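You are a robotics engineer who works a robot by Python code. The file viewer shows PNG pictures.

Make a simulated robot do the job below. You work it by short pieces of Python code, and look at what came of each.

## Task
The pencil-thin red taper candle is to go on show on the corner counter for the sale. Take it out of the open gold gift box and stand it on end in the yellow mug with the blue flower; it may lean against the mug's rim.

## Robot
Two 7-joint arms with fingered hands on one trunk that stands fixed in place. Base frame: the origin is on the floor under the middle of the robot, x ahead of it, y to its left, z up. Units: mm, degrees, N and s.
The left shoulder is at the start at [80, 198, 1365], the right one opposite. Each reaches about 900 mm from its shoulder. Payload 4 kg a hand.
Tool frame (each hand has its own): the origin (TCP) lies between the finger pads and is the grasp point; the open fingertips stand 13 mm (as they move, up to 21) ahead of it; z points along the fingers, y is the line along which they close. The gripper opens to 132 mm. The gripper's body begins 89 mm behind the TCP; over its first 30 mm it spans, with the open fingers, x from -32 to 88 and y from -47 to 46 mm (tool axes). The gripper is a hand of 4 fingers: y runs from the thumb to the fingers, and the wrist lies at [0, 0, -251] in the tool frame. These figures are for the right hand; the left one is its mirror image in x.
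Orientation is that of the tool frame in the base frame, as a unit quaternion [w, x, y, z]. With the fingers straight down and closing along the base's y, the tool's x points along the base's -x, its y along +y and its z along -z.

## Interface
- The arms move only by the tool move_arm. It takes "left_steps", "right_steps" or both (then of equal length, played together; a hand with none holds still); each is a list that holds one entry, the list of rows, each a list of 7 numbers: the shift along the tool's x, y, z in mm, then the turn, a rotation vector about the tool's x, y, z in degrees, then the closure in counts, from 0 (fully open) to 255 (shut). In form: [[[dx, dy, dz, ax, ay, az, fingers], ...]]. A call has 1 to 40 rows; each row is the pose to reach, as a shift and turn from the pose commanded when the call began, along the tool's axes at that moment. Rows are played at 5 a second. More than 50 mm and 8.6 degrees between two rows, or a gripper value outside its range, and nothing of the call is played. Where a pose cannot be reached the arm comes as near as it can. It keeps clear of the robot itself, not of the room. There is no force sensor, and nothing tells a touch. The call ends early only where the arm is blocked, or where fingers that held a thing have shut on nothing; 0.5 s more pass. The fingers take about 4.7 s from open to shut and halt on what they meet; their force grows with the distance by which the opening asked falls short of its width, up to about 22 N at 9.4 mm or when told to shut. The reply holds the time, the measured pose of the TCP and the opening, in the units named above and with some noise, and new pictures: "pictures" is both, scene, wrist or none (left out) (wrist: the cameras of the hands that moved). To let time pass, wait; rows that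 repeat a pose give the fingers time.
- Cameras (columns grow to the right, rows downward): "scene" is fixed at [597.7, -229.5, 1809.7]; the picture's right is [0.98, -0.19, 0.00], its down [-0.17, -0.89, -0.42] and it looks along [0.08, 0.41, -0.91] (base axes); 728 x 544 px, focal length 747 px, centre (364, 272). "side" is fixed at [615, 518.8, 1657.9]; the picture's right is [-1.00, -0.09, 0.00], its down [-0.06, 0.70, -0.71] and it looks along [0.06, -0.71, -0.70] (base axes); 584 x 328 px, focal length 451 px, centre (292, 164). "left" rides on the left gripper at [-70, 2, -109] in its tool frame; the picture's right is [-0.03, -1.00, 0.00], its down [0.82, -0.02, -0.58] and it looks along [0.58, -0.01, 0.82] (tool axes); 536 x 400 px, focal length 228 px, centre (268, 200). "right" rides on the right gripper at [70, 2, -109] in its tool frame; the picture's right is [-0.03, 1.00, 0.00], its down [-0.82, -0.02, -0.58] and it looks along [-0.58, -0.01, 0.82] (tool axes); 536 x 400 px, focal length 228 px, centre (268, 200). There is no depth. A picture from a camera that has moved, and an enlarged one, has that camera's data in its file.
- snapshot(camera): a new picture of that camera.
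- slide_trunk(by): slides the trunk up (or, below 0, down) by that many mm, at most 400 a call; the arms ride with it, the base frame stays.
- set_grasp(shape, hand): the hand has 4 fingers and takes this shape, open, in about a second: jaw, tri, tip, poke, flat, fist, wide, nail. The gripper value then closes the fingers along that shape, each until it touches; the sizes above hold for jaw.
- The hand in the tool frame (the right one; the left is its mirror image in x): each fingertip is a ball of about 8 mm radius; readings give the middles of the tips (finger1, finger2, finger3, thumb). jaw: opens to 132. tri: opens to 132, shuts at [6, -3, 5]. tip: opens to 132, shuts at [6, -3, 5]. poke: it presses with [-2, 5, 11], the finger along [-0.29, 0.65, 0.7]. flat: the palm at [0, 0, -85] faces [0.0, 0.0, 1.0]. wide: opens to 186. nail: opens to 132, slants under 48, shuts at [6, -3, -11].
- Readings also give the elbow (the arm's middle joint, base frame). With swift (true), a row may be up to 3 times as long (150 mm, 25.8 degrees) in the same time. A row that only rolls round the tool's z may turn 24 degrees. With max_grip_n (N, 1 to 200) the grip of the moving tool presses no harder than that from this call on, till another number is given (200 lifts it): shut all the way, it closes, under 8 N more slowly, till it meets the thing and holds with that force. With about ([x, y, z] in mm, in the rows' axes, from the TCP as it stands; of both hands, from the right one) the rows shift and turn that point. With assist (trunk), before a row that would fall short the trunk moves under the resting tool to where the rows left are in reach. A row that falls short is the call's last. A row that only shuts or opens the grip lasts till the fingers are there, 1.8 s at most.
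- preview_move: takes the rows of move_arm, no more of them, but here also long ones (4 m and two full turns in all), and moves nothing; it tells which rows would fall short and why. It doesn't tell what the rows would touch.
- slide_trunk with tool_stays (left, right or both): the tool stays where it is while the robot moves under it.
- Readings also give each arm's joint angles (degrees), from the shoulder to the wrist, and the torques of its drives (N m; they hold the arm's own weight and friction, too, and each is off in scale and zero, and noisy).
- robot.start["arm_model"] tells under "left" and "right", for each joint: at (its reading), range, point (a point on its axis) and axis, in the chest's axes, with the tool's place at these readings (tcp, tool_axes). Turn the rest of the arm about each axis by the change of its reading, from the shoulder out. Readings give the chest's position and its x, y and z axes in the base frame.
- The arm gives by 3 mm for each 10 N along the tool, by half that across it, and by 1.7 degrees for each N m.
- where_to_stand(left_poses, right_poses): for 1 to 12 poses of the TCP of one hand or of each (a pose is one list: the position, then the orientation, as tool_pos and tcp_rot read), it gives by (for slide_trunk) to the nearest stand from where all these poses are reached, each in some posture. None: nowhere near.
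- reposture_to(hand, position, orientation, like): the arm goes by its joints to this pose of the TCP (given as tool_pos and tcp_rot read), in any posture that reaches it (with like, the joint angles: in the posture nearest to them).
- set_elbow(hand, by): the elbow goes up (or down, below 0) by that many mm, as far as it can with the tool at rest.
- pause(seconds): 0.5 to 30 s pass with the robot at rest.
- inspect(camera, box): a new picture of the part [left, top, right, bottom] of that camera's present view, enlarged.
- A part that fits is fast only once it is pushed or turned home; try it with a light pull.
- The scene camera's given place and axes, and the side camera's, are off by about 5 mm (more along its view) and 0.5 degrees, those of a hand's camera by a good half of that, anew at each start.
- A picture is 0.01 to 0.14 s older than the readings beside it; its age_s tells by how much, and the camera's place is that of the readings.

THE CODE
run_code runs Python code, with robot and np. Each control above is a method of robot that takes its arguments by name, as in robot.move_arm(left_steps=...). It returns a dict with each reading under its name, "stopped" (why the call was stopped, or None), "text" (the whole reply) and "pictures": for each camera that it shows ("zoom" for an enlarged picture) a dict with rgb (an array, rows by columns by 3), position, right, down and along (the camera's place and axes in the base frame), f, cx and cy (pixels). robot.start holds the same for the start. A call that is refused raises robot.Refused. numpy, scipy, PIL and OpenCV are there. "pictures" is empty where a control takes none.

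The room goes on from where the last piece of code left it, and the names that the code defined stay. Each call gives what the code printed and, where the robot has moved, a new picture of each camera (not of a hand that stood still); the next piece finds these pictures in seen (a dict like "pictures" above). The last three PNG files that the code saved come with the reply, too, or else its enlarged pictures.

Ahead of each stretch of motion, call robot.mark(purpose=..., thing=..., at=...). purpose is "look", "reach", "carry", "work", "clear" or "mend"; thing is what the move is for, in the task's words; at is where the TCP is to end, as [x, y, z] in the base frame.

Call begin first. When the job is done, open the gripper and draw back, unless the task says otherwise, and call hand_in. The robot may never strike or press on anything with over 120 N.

Request:
begin()

```text
The code runs in /workdir/runs/start0.
t: 0.0
left_tool_pos: [567.4, 287.2, 1172.9]
left_tcp_rot: [0.002, 0.001, 1.0, 0.001]
left_width: 131.8
left_shape: jaw
left_fingertips: [[-16.8, 74.2, 4.5], [18.2, 74.5, 5.0], [18.3, -74.1, 5.1], [-18.5, -74.0, 5.1]]
left_joint angles: [10.5, 23.7, 91.8, 2.1, 71.3, -160.9, 150.8]
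left_joint torques: [0.32, 15.9, 12.86, 5.53, 0.05, 0.22, -0.18]
left_elbow: [278.9, 237.1, 1314.6]
right_tool_pos: [566.1, -249.8, 1172.6]
right_tcp_rot: [0.0, 0.0, 1.0, 0.0]
right_width: 132.0
right_shape: jaw
right_fingertips: [[17.9, 74.3, 4.8], [-18.1, 74.2, 5.3], [-17.6, -73.8, 4.7], [17.6, -73.4, 5.4]]
right_joint angles: [6.2, 21.5, 93.6, 3.2, 105.7, 164.0, 9.5]
right_joint torques: [-0.88, 14.25, 7.99, 4.96, -0.03, -0.02, 0.14]
right_elbow: [275.0, -218.3, 1311.6]
trunk travel left (down, up): [-775.0, 65.0]
chest position: [4.8, 1.1, 1365.6]
chest axes: [[1.0, -0.0002, -0.003], [0.0002, 1.0, -0.0001], [0.003, 0.0001, 1.0]]
at 0 s; pictures: scene, right, left, side
```

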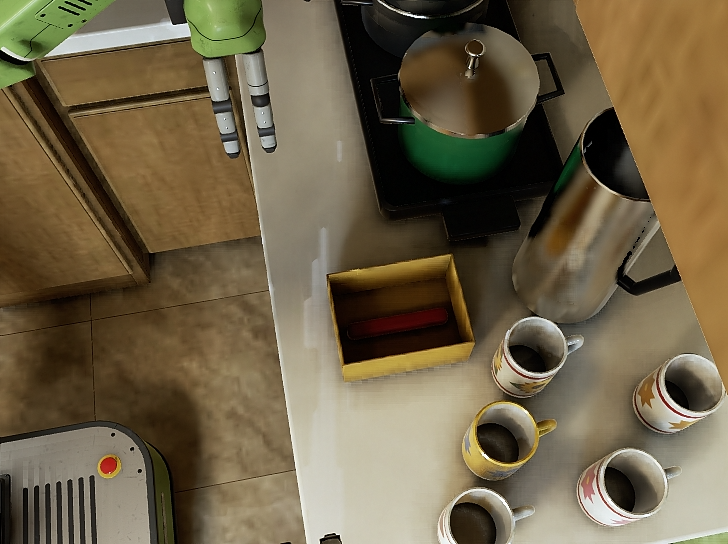

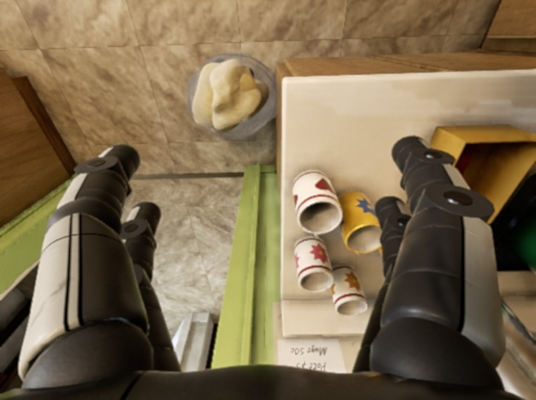

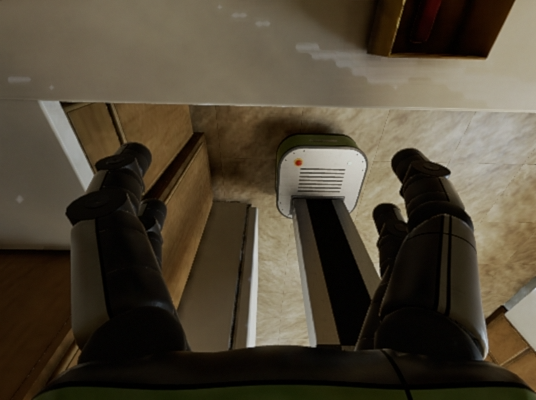

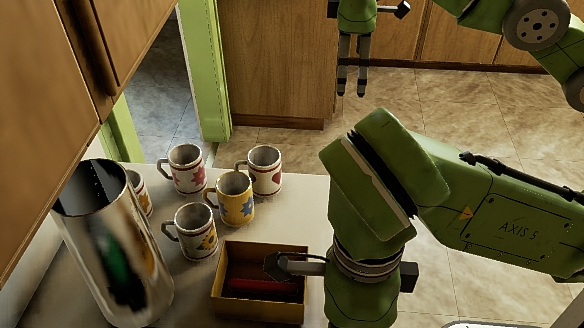

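```python
from PIL import Image
S=robot.start
print(S.keys())
for k,p in S['pictures'].items():
    print(k,{a:b for a,b in p.items() if a!='rgb'})
print(S['arm_model'])
z1=robot.inspect(camera='scene',box=[310,240,490,390])
z2=robot.inspect(camera='side',box=[195,225,325,328])
z3=robot.inspect(camera='scene',box=[430,370,590,520])
print(z1.keys(), z1['text'])
```

```text
dict_keys(['stopped', 'text', 't', 'left_tool_pos', 'left_tcp_rot', 'left_width', 'left_shape', 'left_fingertips', 'left_joint angles', 'left_joint torques', 'left_elbow', 'right_tool_pos', 'right_tcp_rot', 'right_width', 'right_shape', 'right_fingertips', 'right_joint angles', 'right_joint torques', 'right_elbow', 'trunk travel left (down, up)', 'chest position', 'chest axes', 'pictures', 'arm_model'])
scene {'position': array([ 597.7, -229.5, 1809.7]), 'right': array([ 0.9814, -0.1919,  0.    ]), 'down': array([-0.1743, -0.8917, -0.4176]), 'along': array([ 0.0801,  0.4099, -0.9086]), 'f': 747.3, 'cx': 364.0, 'cy': 272.0, 'age_s': 0.104}
right {'position': array([ 493.8, -246.6, 1280.6]), 'right': array([2.520e-02, 9.997e-01, 8.000e-04]), 'down': array([ 0.8157, -0.021 ,  0.5781]), 'along': array([ 0.578 , -0.0139, -0.8159]), 'f': 228.1, 'cx': 268.0, 'cy': 200.0, 'age_s': 0.116}
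left {'position': array([ 637.1,  288.7, 1281.4]), 'right': array([ 0.0239, -0.9997, -0.001 ]), 'down': array([-0.8165, -0.0201,  0.5769]), 'along': array([-0.5767, -0.013 , -0.8168]), 'f': 228.1, 'cx': 268.0, 'cy': 200.0, 'age_s': 0.103}
side {'position': array([ 615. ,  518.8, 1657.9]), 'right': array([-0.996 , -0.0898,  0.    ]), 'down': array([-0.0628,  0.6964, -0.7149]), 'along': array([ 0.0642, -0.712 , -0.6992]), 'f': 450.6, 'cx': 292.0, 'cy': 164.0, 'age_s': 0.093}
{'left': {'at': [10.45, 23.72, 91.75, 2.05, 71.31, -160.86, 150.83], 'range': [[-107.0, 107.0], [-66.0, 124.0], [-26.0, 95.0], [2.0, 147.0], [-164.0, 164.0], [-164.0, 164.0], [-172.0, 172.0]], 'point': [[75.6, 197.4, 100.4], [75.9, 197.4, 0.4], [142.8, 209.7, -153.2], [276.3, 234.3, -48.0], [377.8, 253.1, -34.5], [558.5, 286.4, 61.9], [559.0, 286.6, -8.1]], 'axis': [[-0.003, -0.0001, 1.0], [0.1814, -0.9834, 0.0004], [0.1814, -0.9834, 0.0004], [0.1814, -0.9834, 0.0004], [-0.8707, -0.1608, -0.4648], [-0.7601, -0.4222, 0.4939], [-0.0072, -0.0019, 1.0]], 'slides': [False, False, False, False, False, False, False], 'tcp': [560.3, 286.9, -189.4], 'tool_axes': [[-1.0, 0.0011, -0.0072], [0.0011, 1.0, 0.0019], [0.0072, 0.0019, -1.0]]}, 'right': {'at': [6.24, 21.48, 93.59, 3.19, 105.72, 164.01, 9.49], 'range': [[-107.0, 107.0], [-66.0, 124.0], [-26.0, 95.0], [2.0, 147.0], [-164.0, 164.0], [-164.0, 164.0], [-172.0, 172.0]], 'point': [[75.6, -197.7, 100.4], [75.9, -197.7, 0.4], [137.5, -204.3, -155.7], [273.2, -219.2, -51.5], [375.6, -230.4, -36.7], [557.0, -250.3, 62.1], [557.4, -250.3, -7.9]], 'axis': [[0.003, 0.0001, -1.0], [-0.1088, -0.9941, -0.0004], [-0.1088, -0.9941, -0.0004], [-0.1088, -0.9941, -0.0004], [0.8741, -0.0958, 0.4762], [0.8573, 0.1424, -0.4947], [0.0063, 0.0003, -1.0]], 'slides': [False, False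, False, False, False, False, False], 'tcp': [558.6, -250.3, -189.3], 'tool_axes': [[-1.0, 0.0006, -0.0063], [0.0006, 1.0, 0.0003], [0.0063, 0.0003, -1.0]]}}
dict_keys(['stopped', 'text', '3.63 times; it has an f, cx and cy of its own', 'pictures']) 3.63 times; it has an f, cx and cy of its own
at 0 s; pictures: 002_zoom.png, 003_zoom.png, 004_zoom.png
```

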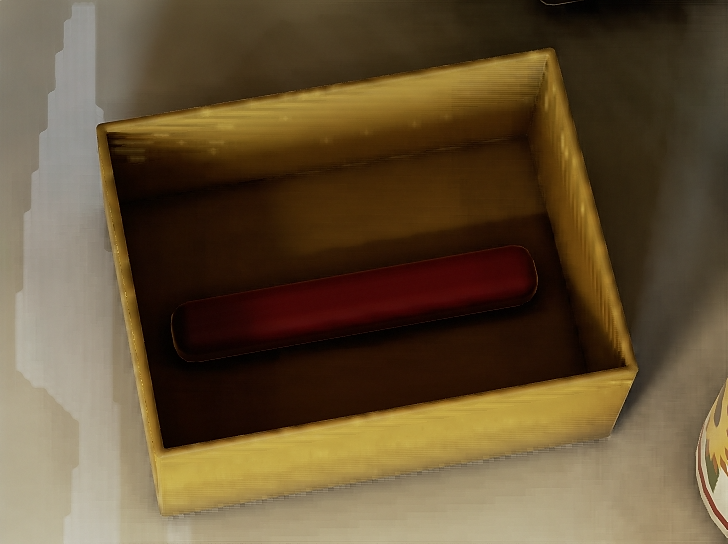

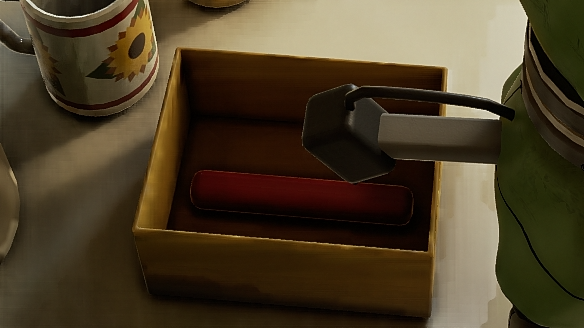

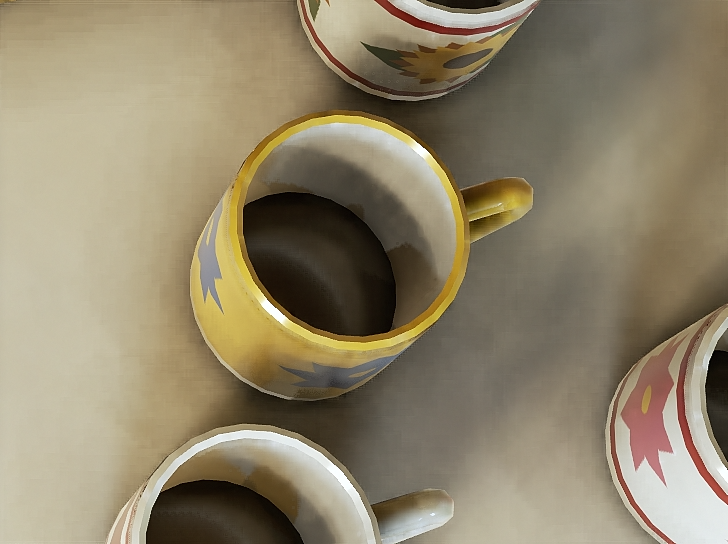

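```python
def ray(p,u,v):
    d=p['along']+p['right']*(u-p['cx'])/p['f']+p['down']*(v-p['cy'])/p['f']
    return np.array(p['position'],float),d/np.linalg.norm(d)
def tri(*obs):
    A=np.zeros((3,3));b=np.zeros(3);rs=[]
    for p,u,v in obs:
        o,d=ray(p,u,v);M=np.eye(3)-np.outer(d,d);A+=M;b+=M@o;rs.append((o,M))
    x=np.linalg.solve(A,b)
    return x.round(1),[round(float(np.linalg.norm(M@(x-o))),1) for o,M in rs]
def atz(p,u,v,z):
    o,d=ray(p,u,v);return (o+d*(z-o[2])/d[2]).round(1)
def proj(p,X):
    r=np.array(X,float)-p['position'];z=r@p['along']
    return np.stack([p['cx']+p['f']*(r@p['right'])/z,p['cy']+p['f']*(r@p['down'])/z],-1)
A=z1['pictures']['zoom'];B=z2['pictures']['zoom'];C=z3['pictures']['zoom']
# box top corners
print('top +y -x',tri((A,98,125),(B,434,253)))
print('top +y +x',tri((A,553,48),(B,133,231)))
print('top -y +x',tri((A,637,372),(B,177,47)))
print('top -y -x',tri((A,153,454),(B,447,67)))
print('candle -x',tri((A,172,333),(B,413,206)))
print('candle +x',tri((A,537,273),(B,191,189)))
print('floor -y+x (in)',tri((A,595,420),(B,194,117)))
z4=robot.inspect(camera='side',box=[140,130,300,270])
z5=robot.inspect(camera='right',box=[270,110,536,330])
z6=robot.inspect(camera='left',box=[340,0,536,110])
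```

```text
top +y -x (array([626.5, 151.6, 977.2]), [0.9, 0.9])
top +y +x (array([784.5, 151.7, 974.2]), [0.6, 0.6])
top -y +x (array([784.3,  32.9, 972.8]), [1.4, 1.4])
top -y -x (array([625.6,  34.8, 975.7]), [2.5, 2.5])
candle -x (array([640.7,  93.7, 921.7]), [1.6, 1.6])
candle +x (array([770.5,  92.4, 918.3]), [0.9, 0.9])
floor -y+x (in) (array([779.5,  38.5, 909.5]), [1.3, 1.3])
at 0 s; pictures: 005_zoom.png, 006_zoom.png, 007_zoom.png
```

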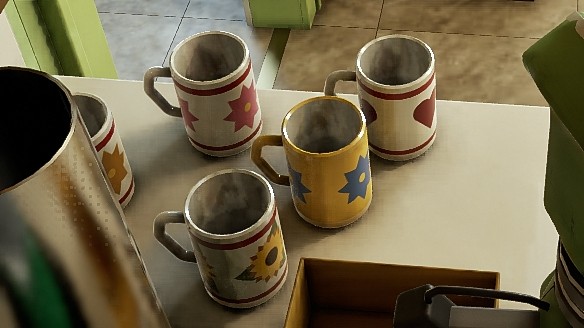

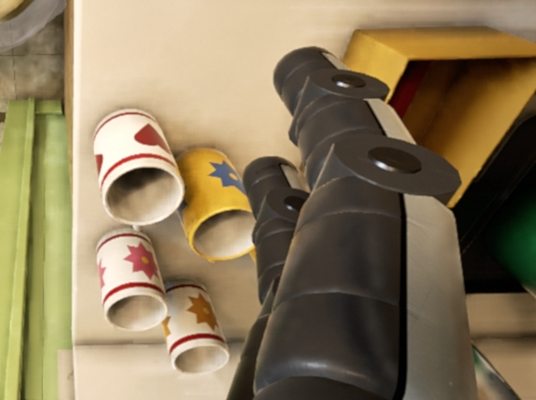

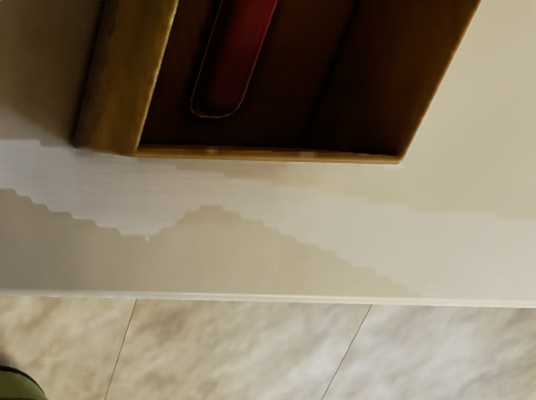

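```python
D=z4['pictures']['zoom'];E=z5['pictures']['zoom'];F=z6['pictures']['zoom']
print('mug rim',tri((C,350,230),(D,324,125)))
for uv in [(231,225),(470,232),(345,110),(352,350)]: print(atz(C,*uv,1003))
for uv in [(282,125),(366,125),(324,96),(324,154)]: print(atz(D,*uv,1003))
print('box corner w left',tri((A,98,125),(B,434,253),(F,136,155)),tri((A,153,454),(B,447,67),(F,401,163)))
print('box bottom +y -x',tri((B,431,317),(F,74,147)))
print('box bottom -y -x',tri((A,162,515),(E,356,30)))
print('box top -y -x',tri((A,153,454),(E,401,55)))
print('candle end',tri((A,172,333),(B,413,206),(F,213,113)))
for uv in [(350,273),(358,335),(200,298),(208,360),(505,246),(515,306)]: print(atz(A,*uv,921))
for uv in [(300,179),(298,217)]: print(atz(B,*uv,921))
def gam(p,g=0.5):
    return (255*(p['rgb']/255.)**g).astype(np.uint8)
Image.fromarray(gam(A)).save('a.png');Image.fromarray(gam(B)).resize((1168,656)).save('b.png');Image.fromarray(gam(F)).save('f.png')
```

```text
mug rim (array([ 784.5,  -83.2, 1002.2]), [1.5, 1.5])
[ 748.3  -75.2 1003. ]
[ 817.7  -90.9 1003. ]
[ 791.1  -47.9 1003. ]
[ 773.8 -117.5 1003. ]
[ 821.5  -79.6 1003. ]
[ 750.4  -86.  1003. ]
[ 792.2 -117.1 1003. ]
[ 779.9  -50.3 1003. ]
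box corner w left (array([625.7, 151.5, 977.7]), [0.1, 1.8, 1.7]) (array([625. ,  35.3, 973.8]), [1.8, 3.5, 2.0])
box bottom +y -x (array([625.8, 157.3, 920. ]), [1.9, 1.9])
box bottom -y -x (array([624.5,  39.9, 889.2]), [0.4, 0.4])
box top -y -x (array([624.9,  42.3, 949.5]), [1.3, 1.3])
candle end (array([640.2,  94. , 921.1]), [1.1, 2.2, 1.2])
[704.6 104.  921. ]
[702.5  80.8 921. ]
[651.1 104.9 921. ]
[649.6  81.8 921. ]
[760.5 103.5 921. ]
[758.7  80.8 921. ]
[709.1  81.8 921. ]
[706.9 106.1 921. ]
at 0 s; pictures: a.png, b.png, f.png
```

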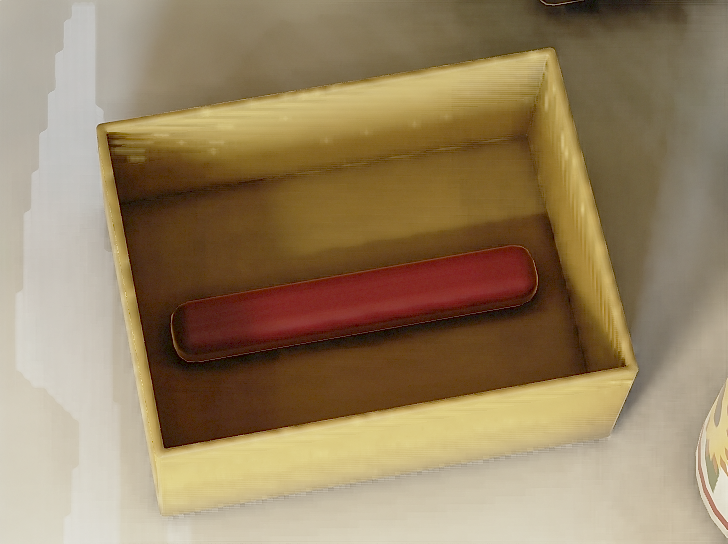

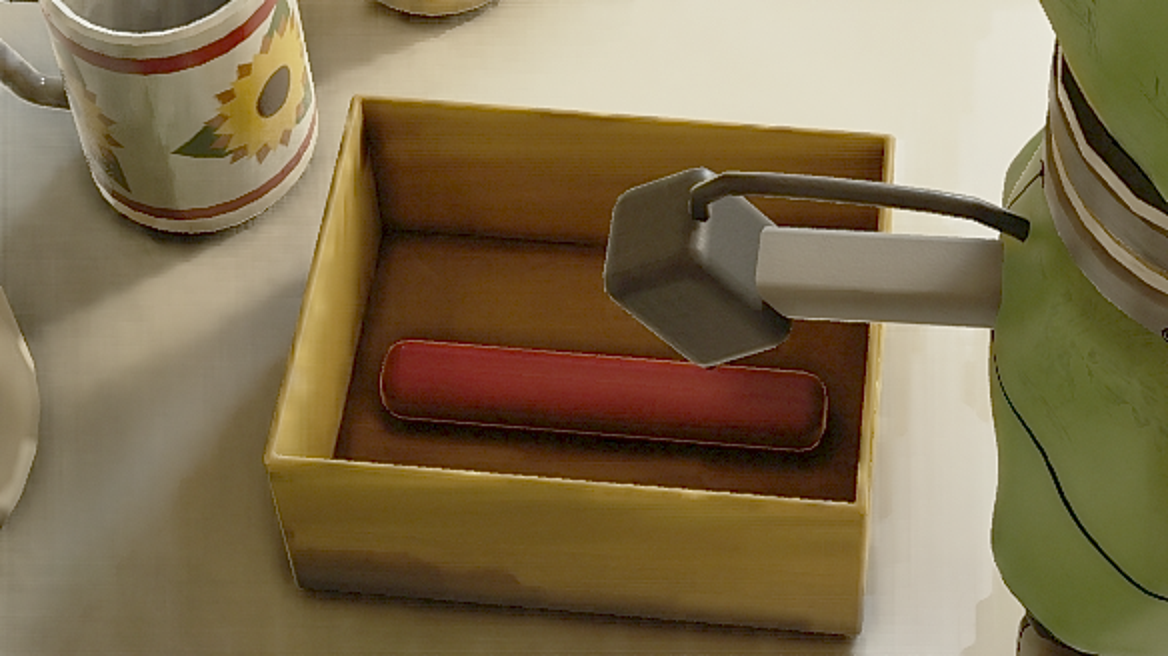

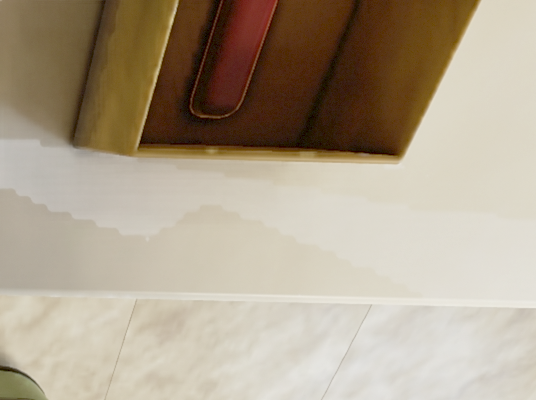

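```python
from scipy.spatial.transform import Rotation as Rot, Slerp
from scipy.optimize import least_squares
import cv2
sc=S['pictures']['scene'];sd=S['pictures']['side']
def zon(p,u,v,xy):
    o,d=ray(p,u,v);t=((np.array(xy)-o[:2])@d[:2])/(d[:2]@d[:2]);return (o+t*d).round(1)
print('box outer bottoms',zon(A,162,515,(625.6,34.5)),zon(A,612,436,(784.3,33)),zon(B,431,317,(626,151.6)),zon(B,149,294,(784.5,151.7)))
print('box inner floor',zon(A,528,135,(781.5,148.7)),zon(B,194,117,(781.3,36)))
# mug inner floor edge in C
pts=[(245,205),(270,195),(300,191),(335,201),(365,222),(387,253),(396,290),(392,328)]
for z in (905,910,915,920,925,930):
    P=np.array([atz(C,*uv,z)[:2] for uv in pts])
    r=least_squares(lambda a:np.linalg.norm(P-a[:2],axis=1)-a[2],[785,-83,30]);print(z,r.x.round(1))
pts=[(243,225),(255,170),(290,134),(345,122),(400,138),(440,175),(457,230),(443,285),(400,327),(350,337),(300,322),(260,280)]
P=np.array([atz(C,*uv,1002)[:2] for uv in pts]);print('inner rim',least_squares(lambda a:np.linalg.norm(P-a[:2],axis=1)-a[2],[785,-83,30]).x.round(1))
print('heart mug',tri((sc,482,517),(D,396,61)),'sunflower',tri((sc,535,345),(D,230,203)),'pink',tri((sc,634,481),(D,210,57)))
print('pitcher top',tri((sc,632,153),(sd,88,187)),atz(sc,582,150,1130),atz(sd,128,185,1130),'base',atz(sc,513,275,910))
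print('counter edge',atz(sc,250,160,906),atz(sc,305,540,906))
print('pot knob',tri((sc,475,47),(sd,88,187)))
e1=robot.inspect(camera='scene',box=[335,275,455,365])
e2=robot.inspect(camera='side',box=[215,260,312,315])
e3=robot.inspect(camera='side',box=[180,165,290,232])
```

```text
box outer bottoms [624.3  34.6 906.6] [783.7  33.4 903.3] [627.7 151.7 906.6] [784.9 151.9 905.6]
box inner floor [781.1 148.9 908.7] [781.6  36.1 906. ]
905 [783.7 -81.   32.1]
910 [782.7 -81.8  31.9]
915 [781.6 -82.7  31.7]
920 [780.6 -83.5  31.6]
925 [779.6 -84.3  31.4]
930 [778.5 -85.2  31.2]
inner rim [783.  -82.4  32.1]
heart mug (array([ 734.5, -162.5, 1007.2]), [0.2, 0.2]) sunflower (array([ 843.4,    7.7, 1002.9]), [1.2, 1.2]) pink (array([ 903.2, -157.6, 1002. ]), [1.4, 1.4])
pitcher top (array([ 933.3,  121.9, 1198.1]), [1.4, 1.4]) [ 917.   174.5 1130. ] [ 920.4   52.6 1130. ] base [869.6 134.3 910. ]
counter edge [551.2 382.4 906. ] [ 546.6 -139.6  906. ]
pot knob (array([ 819.4,  216.4, 1298.2]), [38.5, 38.5])
at 0 s; pictures: 008_zoom.png, 009_zoom.png, 010_zoom.png
```

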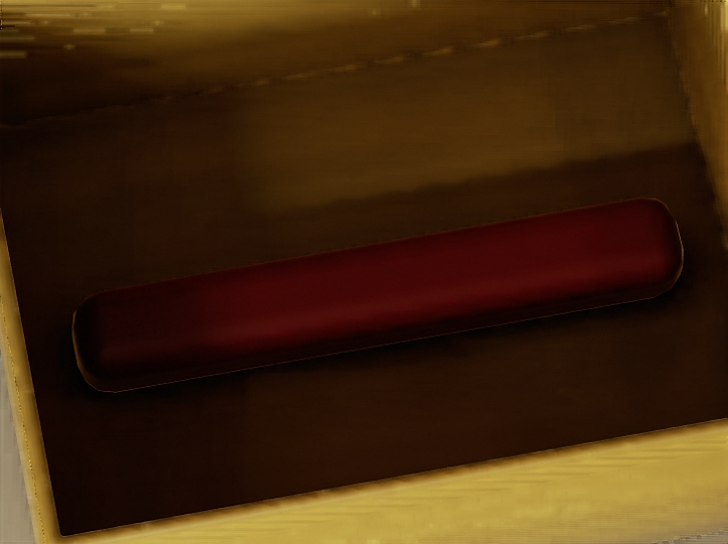

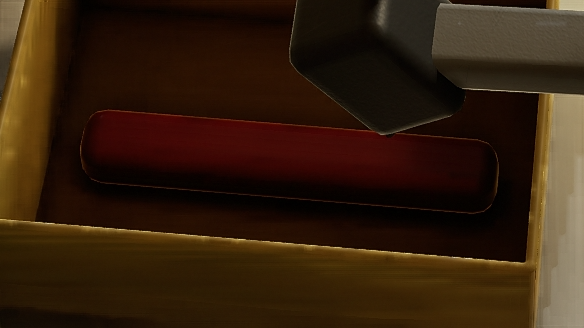

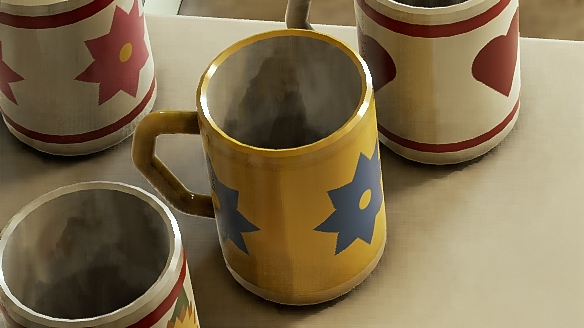

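```python
AM=S['arm_model']
chest_p=np.array(S['chest position']);chest_R=np.array(S['chest axes']).T
def fk(h,q,cp=None,allp=False):
    m=AM[h];R=np.eye(3);t=np.zeros(3);P=[]
    for i in range(7):
        a=np.array(m['axis'][i]);a/=np.linalg.norm(a);p=np.array(m['point'][i])
        P.append(R@p+t)
        Ri=Rot.from_rotvec(a*np.radians(q[i]-m['at'][i])).as_matrix()
        t=t+R@(p-Ri@p);R=R@Ri
    cp=chest_p if cp is None else cp
    pos=cp+chest_R@(R@np.array(m['tcp'])+t);RR=chest_R@R@np.array(m['tool_axes']).T
    if allp: return pos,RR,[cp+chest_R@p for p in P]
    return pos,RR
def ik(h,pos,R,q0,cp=None,w=0.02):
    rg=np.array(AM[h]['range']);q0=np.clip(q0,rg[:,0]+.01,rg[:,1]-.01)
    def f(q):
        p,RR=fk(h,q,cp)
        return np.r_[p-pos,np.degrees(Rot.from_matrix(RR@R.T).as_rotvec())*4,(q-q0)*w]
    r=least_squares(f,q0,bounds=(rg[:,0],rg[:,1]))
    return r.x,np.linalg.norm(r.fun[:6])
def Rq(q): return Rot.from_quat([q[1],q[2],q[3],q[0]]).as_matrix()
def qR(R):
    q=Rot.from_matrix(R).as_quat();return [float(q[3]),float(q[0]),float(q[1]),float(q[2])]
def Rax(a,d): return Rot.from_euler(a,d,degrees=True).as_matrix()
R0=np.diag([-1.,1,-1])
print(fk('left',S['left_joint angles']))
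def allsol(h,pos,R,n=24):
    rng=np.random.default_rng(0);rg=np.array(AM[h]['range']);out=[]
    for i in range(n):
        q0=np.r_[0,50,40,40,rng.uniform(-160,160,3)]
        q,e=ik(h,np.array(pos,float),R,q0,w=0.003)
        if e<1 and not any(np.abs(q[4:]-o[4:]).max()<25 for o in out): out.append(q)
    return np.array(out).round(0)
G=[667,93,922]
print('grasp',ik('left',np.array(G),R0,np.array(S['left_joint angles'])))
print('grasp all',allsol('left',G,R0))
print('grasp flipped',allsol('left',G,Rax('z',180)@R0))
for psi in (-30,-10,10):
    R1=Rax('z',psi+180)@Rax('y',78)@R0
    print(psi,'cam under',allsol('left',[787,-83,1030],R1))
    print(psi,'cam top',allsol('left',[787,-83,1030],R1@Rax('z',180)))
print(robot.where_to_stand(left_poses=[[742,93,922]+qR(R0)])['text'])
print(robot.where_to_stand(right_poses=[[667,93,922]+qR(R0)])['text'])
print(robot.where_to_stand(left_poses=[[667,93,922]+qR(R0)])['text'])
```

```text
(array([ 564.51815308,  288.478559  , 1174.94087477]), array([[-1.00001653,  0.00121956,  0.00524902],
       [ 0.00121995,  0.99999795,  0.00273698],
       [-0.00524776,  0.00273604, -1.00001471]]))
grasp (array([ -10.19179905,   47.30897657,   24.14528594,   14.15282521,
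         32.34596329, -103.38704222,  132.54475347]), np.float64(0.04545088295950473))
grasp all [[ -10.   47.   25.   13.  148.  103. -112.]
 [ -10.   49.   12.   31.   36. -111.  136.]]
grasp flipped [[-10.  50.  28.   2.  29. -96. -51.]
 [-10.  49.  12.  31. 144. 111.  64.]]
-30 cam under [[ -18.   23.   25.   41.   53.  -19. -134.]
 [ -18.   29.    8.   55. -145.   21.   43.]
 [ -18.   21.   52.    2.  106.  -14.  169.]
 [ -18.   20.   47.   12.   87.  -14. -172.]
 [ -18.   21.   52.    2.  -81.   14.  -18.]]
-30 cam top [[ -18.   19.   45.   16. -107.   14. -172.]
 [ -18.   20.   50.    7.  -92.   14.  172.]
 [ -18.   20.   36.   29.   62.  -16.   34.]
 [ -18.   21.   52.    2.  106.  -14.  -11.]
 [ -18.   28.   12.   52. -144.   21. -138.]]
-10 cam under [[ -27.   33.    2.   57.  -44.  -26.  -32.]
 [ -27.   23.   50.    2.  -93.  -20.   17.]
 [ -27.   28.   12.   51.  121.   25.  138.]
 [ -27.   23.   50.    2.   76.   20. -172.]
 [ -27.   21.   45.   13.   92.   20.  172.]]
-10 cam top [[ -27.   22.   47.    9.  -85.  -19. -172.]
 [ -27.   21.   40.   22.  -69.  -20.  172.]
 [ -27.   23.   50.    2.   77.   20.    7.]
 [ -27.   32.    4.   56.  123.   26.  -44.]
 [ -27.   34.   -0.   59.  -43.  -26.  148.]
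 [ -27.   21.   39.   23.  102.   20.  -19.]]
10 cam under [[-35.  48.  -3.  37. -67. -52.  13.]
 [-35.  46.   2.  34.  85.  52. 166.]]
10 cam top [[ -35.   45.    5.   30.  -69.  -52. -165.]
 [ -35.   46.   21.    6.   75.   51.    1.]]
by: None
by: None
by: -200.0
at 0 s; pictures: scene, side
```

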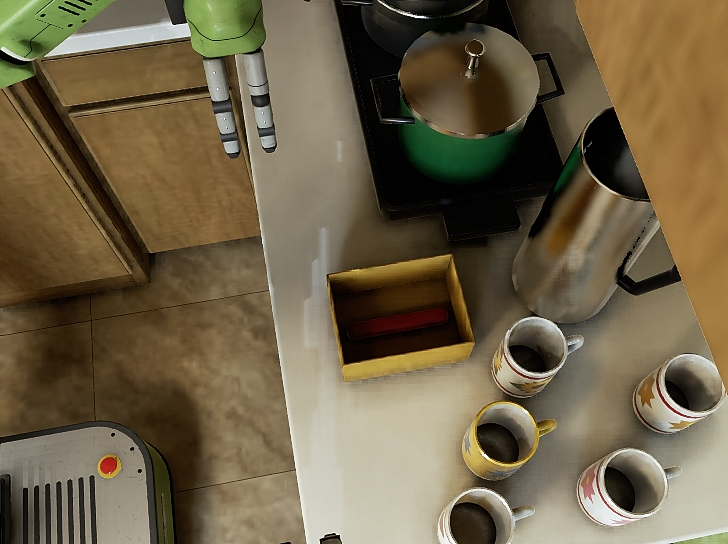

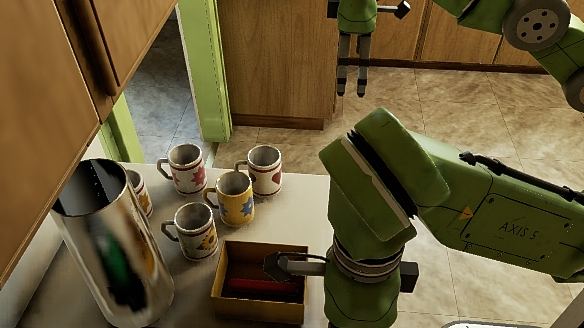

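```python
cmd={'p':np.array(S['left_tool_pos'],float),'R':R0.copy()}
def rows_of(poses):
    return [[float(x) for x in np.r_[cmd['R'].T@(np.array(p)-cmd['p']),np.degrees(Rot.from_matrix(cmd['R'].T@R).as_rotvec()),g]] for p,R,g in poses]
def steps(poses):
    pp,RR=cmd['p'],cmd['R'];a=[];b=[]
    for p,R,g in poses:
        a.append(np.linalg.norm(p-pp));b.append(np.degrees(Rot.from_matrix(RR.T@R).magnitude()));pp,RR=p,R
    return round(max(a),1),round(max(b),2)
def go(poses,**kw):
    r=robot.move_arm(left_steps=[rows_of(poses)],**kw)
    cmd['p']=np.array(poses[-1][0],float);cmd['R']=poses[-1][1].copy()
    print('stopped',r['stopped'],'cmd',cmd['p'].round(1))
    for k in ('t','left_tool_pos','left_tcp_rot','left_width','left_fingertips','left_joint angles','left_joint torques','chest position'): print(k,r.get(k))
    return r
def bez(P,s):
    P=[np.array(p,float) for p in P]
    while len(P)>1: P=[(1-s)*a+s*b for a,b in zip(P,P[1:])]
    return P[0]
def ease(t): return t*t*(3-2*t)
def Rturn(s,psi=-8,pit=78):
    return Rax('z',psi)@Rax('y',-pit*s)@Rax('z',-psi+(psi-180)*s)@R0
print(np.abs(Rturn(1)-Rax('z',172)@Rax('y',78)@R0).max())
pl=[(np.array([667,93,1005.]),R0,168),(np.array([667,93,923.]),R0,168),(np.array([667,93,1020.]),R0,168)]
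for s in np.linspace(0,1,13)[1:]:
    pl.append((bez([[667,93,1020],[667,93,1130],[760,-50,1150],[783,-82,1130]],s),Rturn(s),168))
pl.append((np.array([787,-83,1030.]),Rturn(1),168))
q=np.array(S['left_joint angles'])
for p,R,g in pl:
    q,e=ik('left',p,R,q);print(p.round(0),q.round(0),round(e,1),'wrist',(p-251*R[:,2]).round(0),'tip',(p-103*R[:,0]).round(0))
print(robot.preview_move(left_steps=[rows_of(pl)])['text'])
```

```text
1.3877787807814457e-16
[ 667.   93. 1005.] [ -10.   44.   38.   13.   40. -118.  140.] 0.0 wrist [ 667.   93. 1256.] tip [ 770.   93. 1005.]
[667.  93. 923.] [ -10.   47.   24.   16.   33. -104.  133.] 0.0 wrist [ 667.   93. 1174.] tip [770.  93. 923.]
[ 667.   93. 1020.] [ -10.   45.   41.   10.   40. -119.  141.] 0.0 wrist [ 667.   93. 1271.] tip [ 770.   93. 1020.]
[ 669.   90. 1046.] [ -11.   35.   51.   19.   42. -122.  127.] 0.0 wrist [ 641.   94. 1295.] tip [ 767.   62. 1057.]
[ 674.   82. 1068.] [ -11.   28.   55.   28.   41. -122.  112.] 0.0 wrist [ 618.   90. 1312.] tip [ 760.   29. 1089.]
[ 682.   70. 1086.] [ -13.   25.   56.   36.   39. -119.   96.] 0.0 wrist [ 599.   82. 1323.] tip [ 748.   -5. 1113.]
[ 692.   55. 1102.] [ -14.   22.   55.   43.   35. -115.   79.] 0.0 wrist [ 583.   70. 1327.] tip [ 733.  -36. 1128.]
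[ 704.   37. 1114.] [ -16.   21.   53.   48.   31. -109.   62.] 0.0 wrist [ 570.   56. 1326.] tip [ 719.  -63. 1133.]
[ 716.   18. 1124.] [ -18.   20.   50.   53.   25. -101.   44.] 0.0 wrist [ 560.   39. 1319.] tip [ 708.  -85. 1128.]
[ 730.   -3. 1131.] [-20.  20.  46.  56.  19. -93.  27.] 0.0 wrist [ 552.   22. 1306.] tip [ 701. -100. 1116.]
[ 743.  -22. 1135.] [-23.  20.  43.  58.  12. -83.  10.] 0.0 wrist [ 547.    5. 1289.] tip [ 701. -109. 1098.]
[ 755.  -41. 1137.] [-24.  21.  39.  59.   4. -73.  -6.] 0.0 wrist [ 543.  -11. 1268.] tip [ 708. -111. 1077.]
[ 766.  -58. 1136.] [-26.  21.  35.  59.  -4. -62. -21.] 0.0 wrist [ 541.  -26. 1243.] tip [ 722. -106. 1057.]
[ 776.  -72. 1134.] [-27.  22.  31.  58. -14. -51. -34.] 0.0 wrist [ 540.  -39. 1214.] tip [ 741.  -95. 1040.]
[ 783.  -82. 1130.] [-28.  23.  27.  56. -26. -40. -44.] 0.0 wrist [ 540.  -48. 1182.] tip [ 762.  -79. 1029.]
[ 787.  -83. 1030.] [-28.  30.  10.  51. -50. -27. -24.] 0.0 wrist [ 544.  -49. 1082.] tip [766. -80. 929.]
left hand would fall short: row 15 (row 15: the arm would meet the other arm; short by 11.0 mm and 299.0 degrees; another posture of the arm reaches the last pose; with assist the robot looks for a place from which the rows are in reach)
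left fingertips at the last pose, as now bent (base frame): [[776.0, -157.0, 1011.0], [783.0, -158.0, 1046.0], [804.0, -11.0, 1047.0], [797.0, -10.0, 1012.0]]
at 0 s; pictures: scene, side
```

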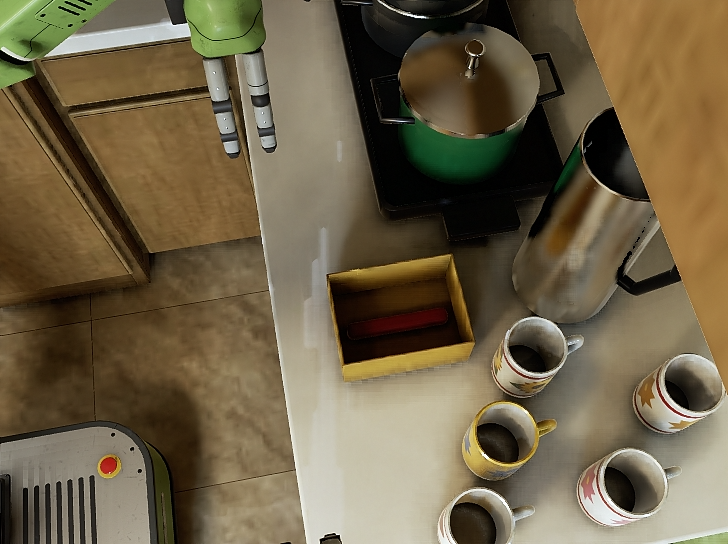

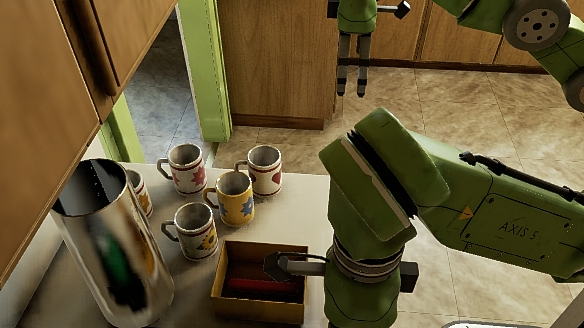

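```python
def rows_of(poses):
    out=[];prev=np.zeros(3)
    for p,R,g in poses:
        v=np.degrees(Rot.from_matrix(cmd['R'].T@R).as_rotvec());n=np.linalg.norm(v)
        if n>1e-6:
            v2=v*(n-360)/n
            if np.linalg.norm(v2-prev)<np.linalg.norm(v-prev): v=v2
        prev=v
        out.append([float(x) for x in np.r_[cmd['R'].T@(np.array(p)-cmd['p']),v,g]])
    return out
for psi in (-8,-14,-20):
    pl=[(np.array([667,93,1005.]),R0,168),(np.array([667,93,923.]),R0,168),(np.array([667,93,1020.]),R0,168)]
    for s in np.linspace(0,1,13)[1:]:
        pl.append((bez([[667,93,1020],[667,93,1130],[760,-50,1150],[783,-82,1130]],s),Rturn(s,psi),168))
    pl.append((np.array([787,-83,1030.]),Rturn(1,psi),168))
    print(psi,robot.preview_move(left_steps=[rows_of(pl)])['text'])
# overhead cabinet edge and pot
for uv in [(575,0),(728,420)]: print('scene cab',[atz(sc,*uv,z) for z in (1350,1400,1450)])
for uv in [(0,290),(103,122)]: print('side cab',[atz(sd,*uv,z) for z in (1350,1400,1450)])
print('pot handle',atz(sc,378,122,1080),'hotplate',atz(sc,385,212,960))
```

```text
-8 every row is in reach
left fingertips at the last pose, as now bent (base frame): [[776.0, -157.0, 1011.0], [783.0, -158.0, 1046.0], [804.0, -11.0, 1047.0], [797.0, -10.0, 1012.0]]
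-14 every row is in reach
left fingertips at the last pose, as now bent (base frame): [[769.0, -155.0, 1011.0], [776.0, -157.0, 1046.0], [812.0, -14.0, 1047.0], [804.0, -12.0, 1012.0]]
-20 every row is in reach
left fingertips at the last pose, as now bent (base frame): [[761.0, -153.0, 1011.0], [768.0, -156.0, 1046.0], [819.0, -17.0, 1047.0], [812.0, -14.0, 1012.0]]
scene cab [array([ 853.3,  183.8, 1350. ]), array([ 825.5,  138.9, 1400. ]), array([ 797.7,   93.9, 1450. ])]
scene cab [array([ 840.5, -164.7, 1350. ]), array([ 814.1, -171.7, 1400. ]), array([ 787.7, -178.8, 1450. ])]
side cab [array([ 852. ,  361.6, 1350. ]), array([ 813.5,  387.1, 1400. ]), array([ 775. ,  412.6, 1450. ])]
side cab [array([ 852.4,  159. , 1350. ]), array([ 813.9,  217.4, 1400. ]), array([ 775.3,  275.8, 1450. ])]
pot handle [ 715.8  288.3 1080. ] hotplate [715.8 232.8 960. ]
at 0 s; pictures: scene, side
```

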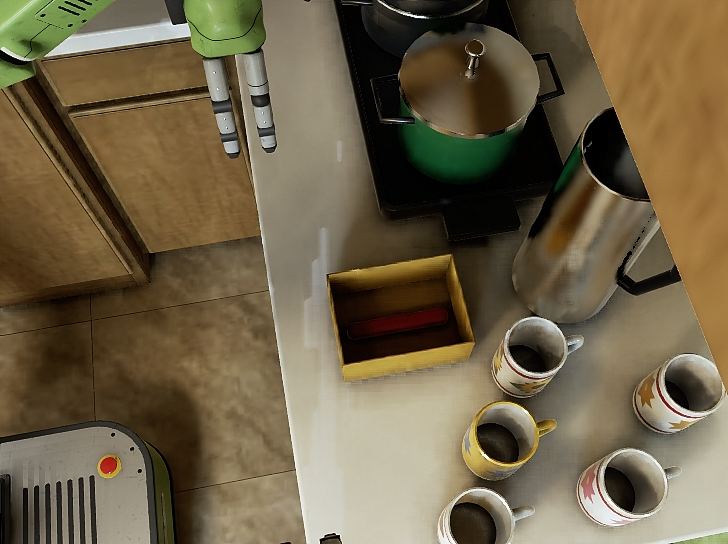

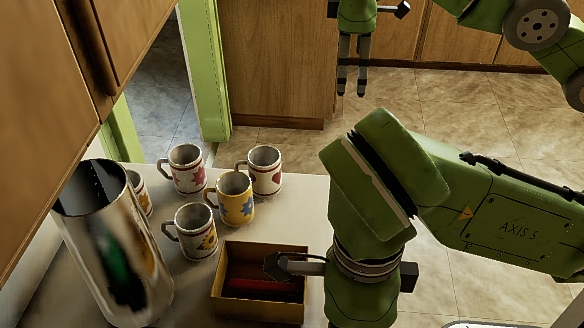

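```python
H=np.array([668,93,1008.])
robot.mark(purpose='reach',thing='red taper candle',at=H.tolist())
N=16
P=[cmd['p'],[615,190,1150],[668,93,1100],H]
pl=[(bez(P,ease((i+1)/N)),R0,172*(i+1)/N) for i in range(N)]
print(steps(pl))
r=go(pl)
```

```text
(np.float64(28.4), np.float64(0.0))
stopped None cmd [ 668.   93. 1008.]
t 4.5
left_tool_pos [666.4, 93.3, 1008.8]
left_tcp_rot [0.001, 0.001, 1.0, 0.001]
left_width 42.1
left_fingertips [[-18.1, 28.8, 4.8], [18.5, 29.5, 5.0], [18.1, -29.0, 5.3], [-17.9, -28.7, 5.3]]
left_joint angles [-10.1, 42.3, 38.9, 18.0, 42.5, -123.0, 142.7]
left_joint torques [0.35, 20.96, 14.74, 5.53, -0.02, 0.28, -0.22]
chest position [4.0, -1.0, 1361.4]
at 4 s; pictures: scene, left, side
```

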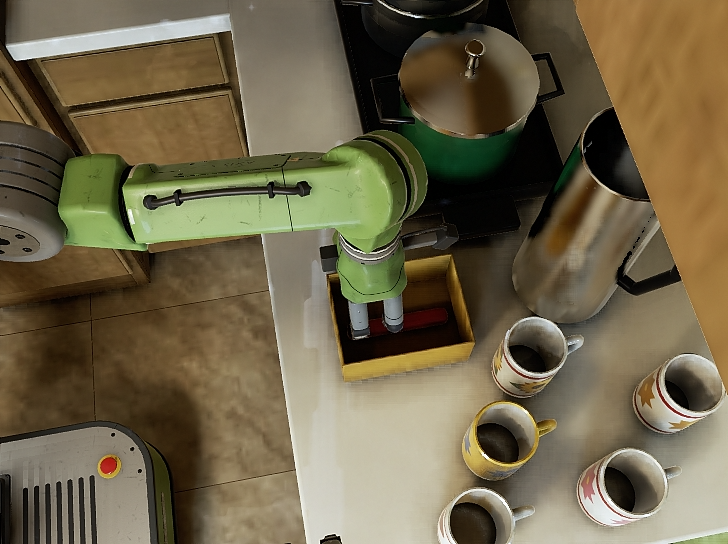

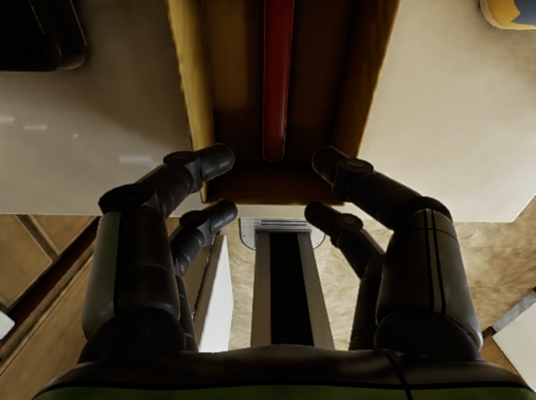

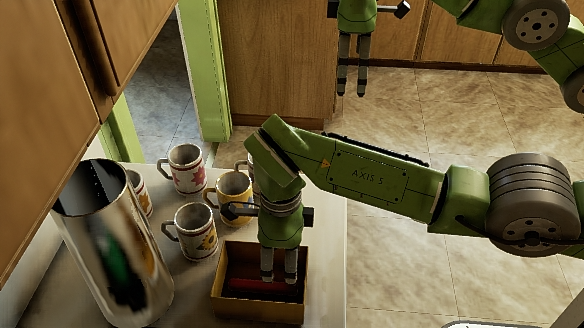

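```python
L1=seen['left'];r1=r
def toolplane(p,r,u,v,x):
    R=Rq(r['left_tcp_rot']);t=np.array(r['left_tool_pos']);o,d=ray(p,u,v);o=R.T@(o-t);d=R.T@d
    return (o+d*(x-o[0])/d[0]).round(1)
for uv in [(222,157),(326,160),(97,205),(450,210),(82,330),(482,330),(350,175),(182,170)]: print(uv,toolplane(L1,r,*uv,-18),toolplane(L1,r,*uv,-26))
print('candle',[atz(L1,*uv,919.5) for uv in [(273,163),(262,140),(285,140),(265,5),(295,5)]])
print('box',[atz(L1,*uv,975) for uv in [(200,204),(345,206),(169,0),(400,0)]])
k1=robot.inspect(camera='left',box=[60,90,500,380])
k2=robot.inspect(camera='scene',box=[310,240,490,390])
k3=robot.inspect(camera='side',box=[195,215,345,328])
K1=k1['pictures']['zoom'];K2=k2['pictures']['zoom'];K3=k3['pictures']['zoom']
Image.fromarray(gam(K1)).resize((1072,800),Image.LANCZOS).save('a.png');Image.fromarray(gam(K2,.7)).save('b.png');Image.fromarray(gam(K3,.7)).resize((1168,656),Image.LANCZOS).save('f.png')
```

```text
(222, 157) [-18.   25.9   4.8] [-26.   22.3 -12.4]
(326, 160) [-18.  -30.6   4.4] [-26.  -25.6 -12.8]
(97, 205) [-18.   65.5 -40.2] [-26.   56.  -50.6]
(450, 210) [-18.  -70.7 -38.5] [-26.  -59.7 -49.1]
(82, 330) [-18.   41.6 -85.1] [-26.   35.7 -88.8]
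(482, 330) [-18.  -48.1 -84. ] [-26.  -40.5 -87.8]
(350, 175) [-18.  -38.9 -11.9] [-26.  -32.7 -26.6]
(182, 170) [-18.   42.6 -11. ] [-26.   36.5 -25.8]
candle [array([640.4,  88.5, 919.5]), array([662.9,  99.3, 919.5]), array([663.4,  78.6, 919.5]), array([755.7,  98.2, 919.5]), array([756.2,  78.2, 919.5])]
box [array([630.9, 145.9, 975. ]), array([632. ,  32.6, 975. ]), array([751.2, 143. , 975. ]), array([754. ,  33.4, 975. ])]
at 4 s; pictures: a.png, b.png, f.png
```

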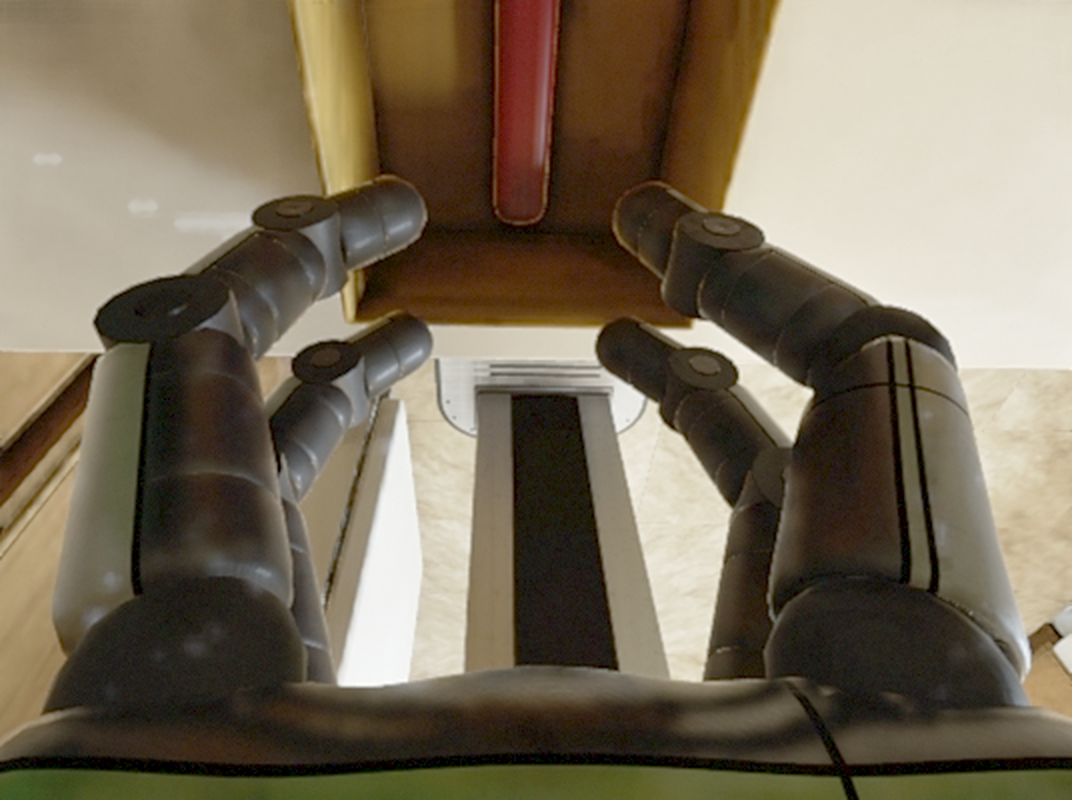

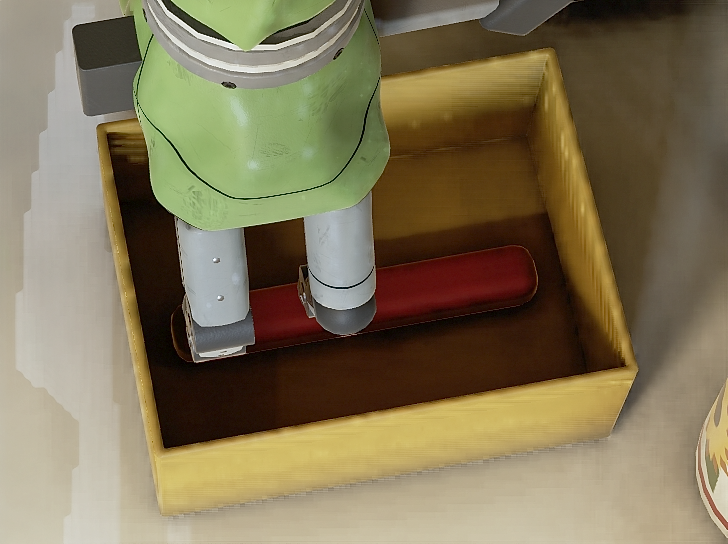

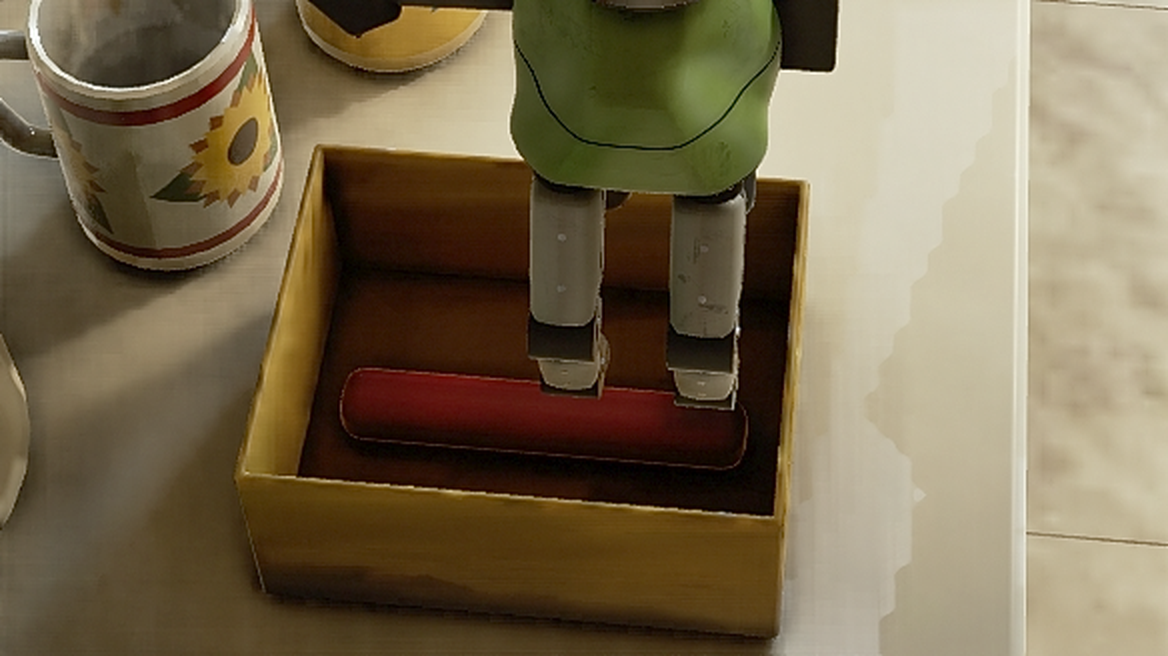

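```python
a=robot.inspect(camera='left',box=[80,125,250,252])['pictures']['zoom']
b=robot.inspect(camera='left',box=[295,125,465,252])['pictures']['zoom']
c=robot.inspect(camera='left',box=[140,0,430,216])['pictures']['zoom']
M1,M2,M3=a,b,c
def sv(p,n,g=.5,s=2):
    h,w=p['rgb'].shape[:2];Image.fromarray(gam(p,g)).resize((w*s,h*s),Image.LANCZOS).save(n)
sv(a,'a.png');sv(b,'b.png');sv(c,'f.png')
for p in (L1,K1,a,b,c): print({k:v for k,v in p.items() if k!='rgb'})
```

```text
{'position': array([ 737.3,   95.3, 1118.3]), 'right': array([ 0.0253, -0.9997, -0.0022]), 'down': array([-0.8166, -0.0219,  0.5768]), 'along': array([-0.5767, -0.0128, -0.8169]), 'f': 228.1, 'cx': 268.0, 'cy': 200.0, 'age_s': 0.104}
{'position': array([ 737.3,   95.3, 1118.3]), 'right': array([ 0.0253, -0.9997, -0.0022]), 'down': array([-0.8166, -0.0219,  0.5768]), 'along': array([-0.5767, -0.0128, -0.8169]), 'f': 277.8, 'cx': 253.4, 'cy': 157.4, 'age_s': 0.104}
{'position': array([ 737.3,   95.3, 1118.3]), 'right': array([ 0.0253, -0.9997, -0.0022]), 'down': array([-0.8166, -0.0219,  0.5768]), 'along': array([-0.5767, -0.0128, -0.8169]), 'f': 718.3, 'cx': 592.4, 'cy': 236.2, 'age_s': 0.104}
{'position': array([ 737.3,   95.3, 1118.3]), 'right': array([ 0.0253, -0.9997, -0.0022]), 'down': array([-0.8166, -0.0219,  0.5768]), 'along': array([-0.5767, -0.0128, -0.8169]), 'f': 718.3, 'cx': -84.8, 'cy': 236.2, 'age_s': 0.104}
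{'position': array([ 737.3,   95.3, 1118.3]), 'right': array([ 0.0253, -0.9997, -0.0022]), 'down': array([-0.8166, -0.0219,  0.5768]), 'along': array([-0.5767, -0.0128, -0.8169]), 'f': 421.5, 'cx': 236.6, 'cy': 369.7, 'age_s': 0.104}
at 4 s; pictures: a.png, b.png, f.png
```

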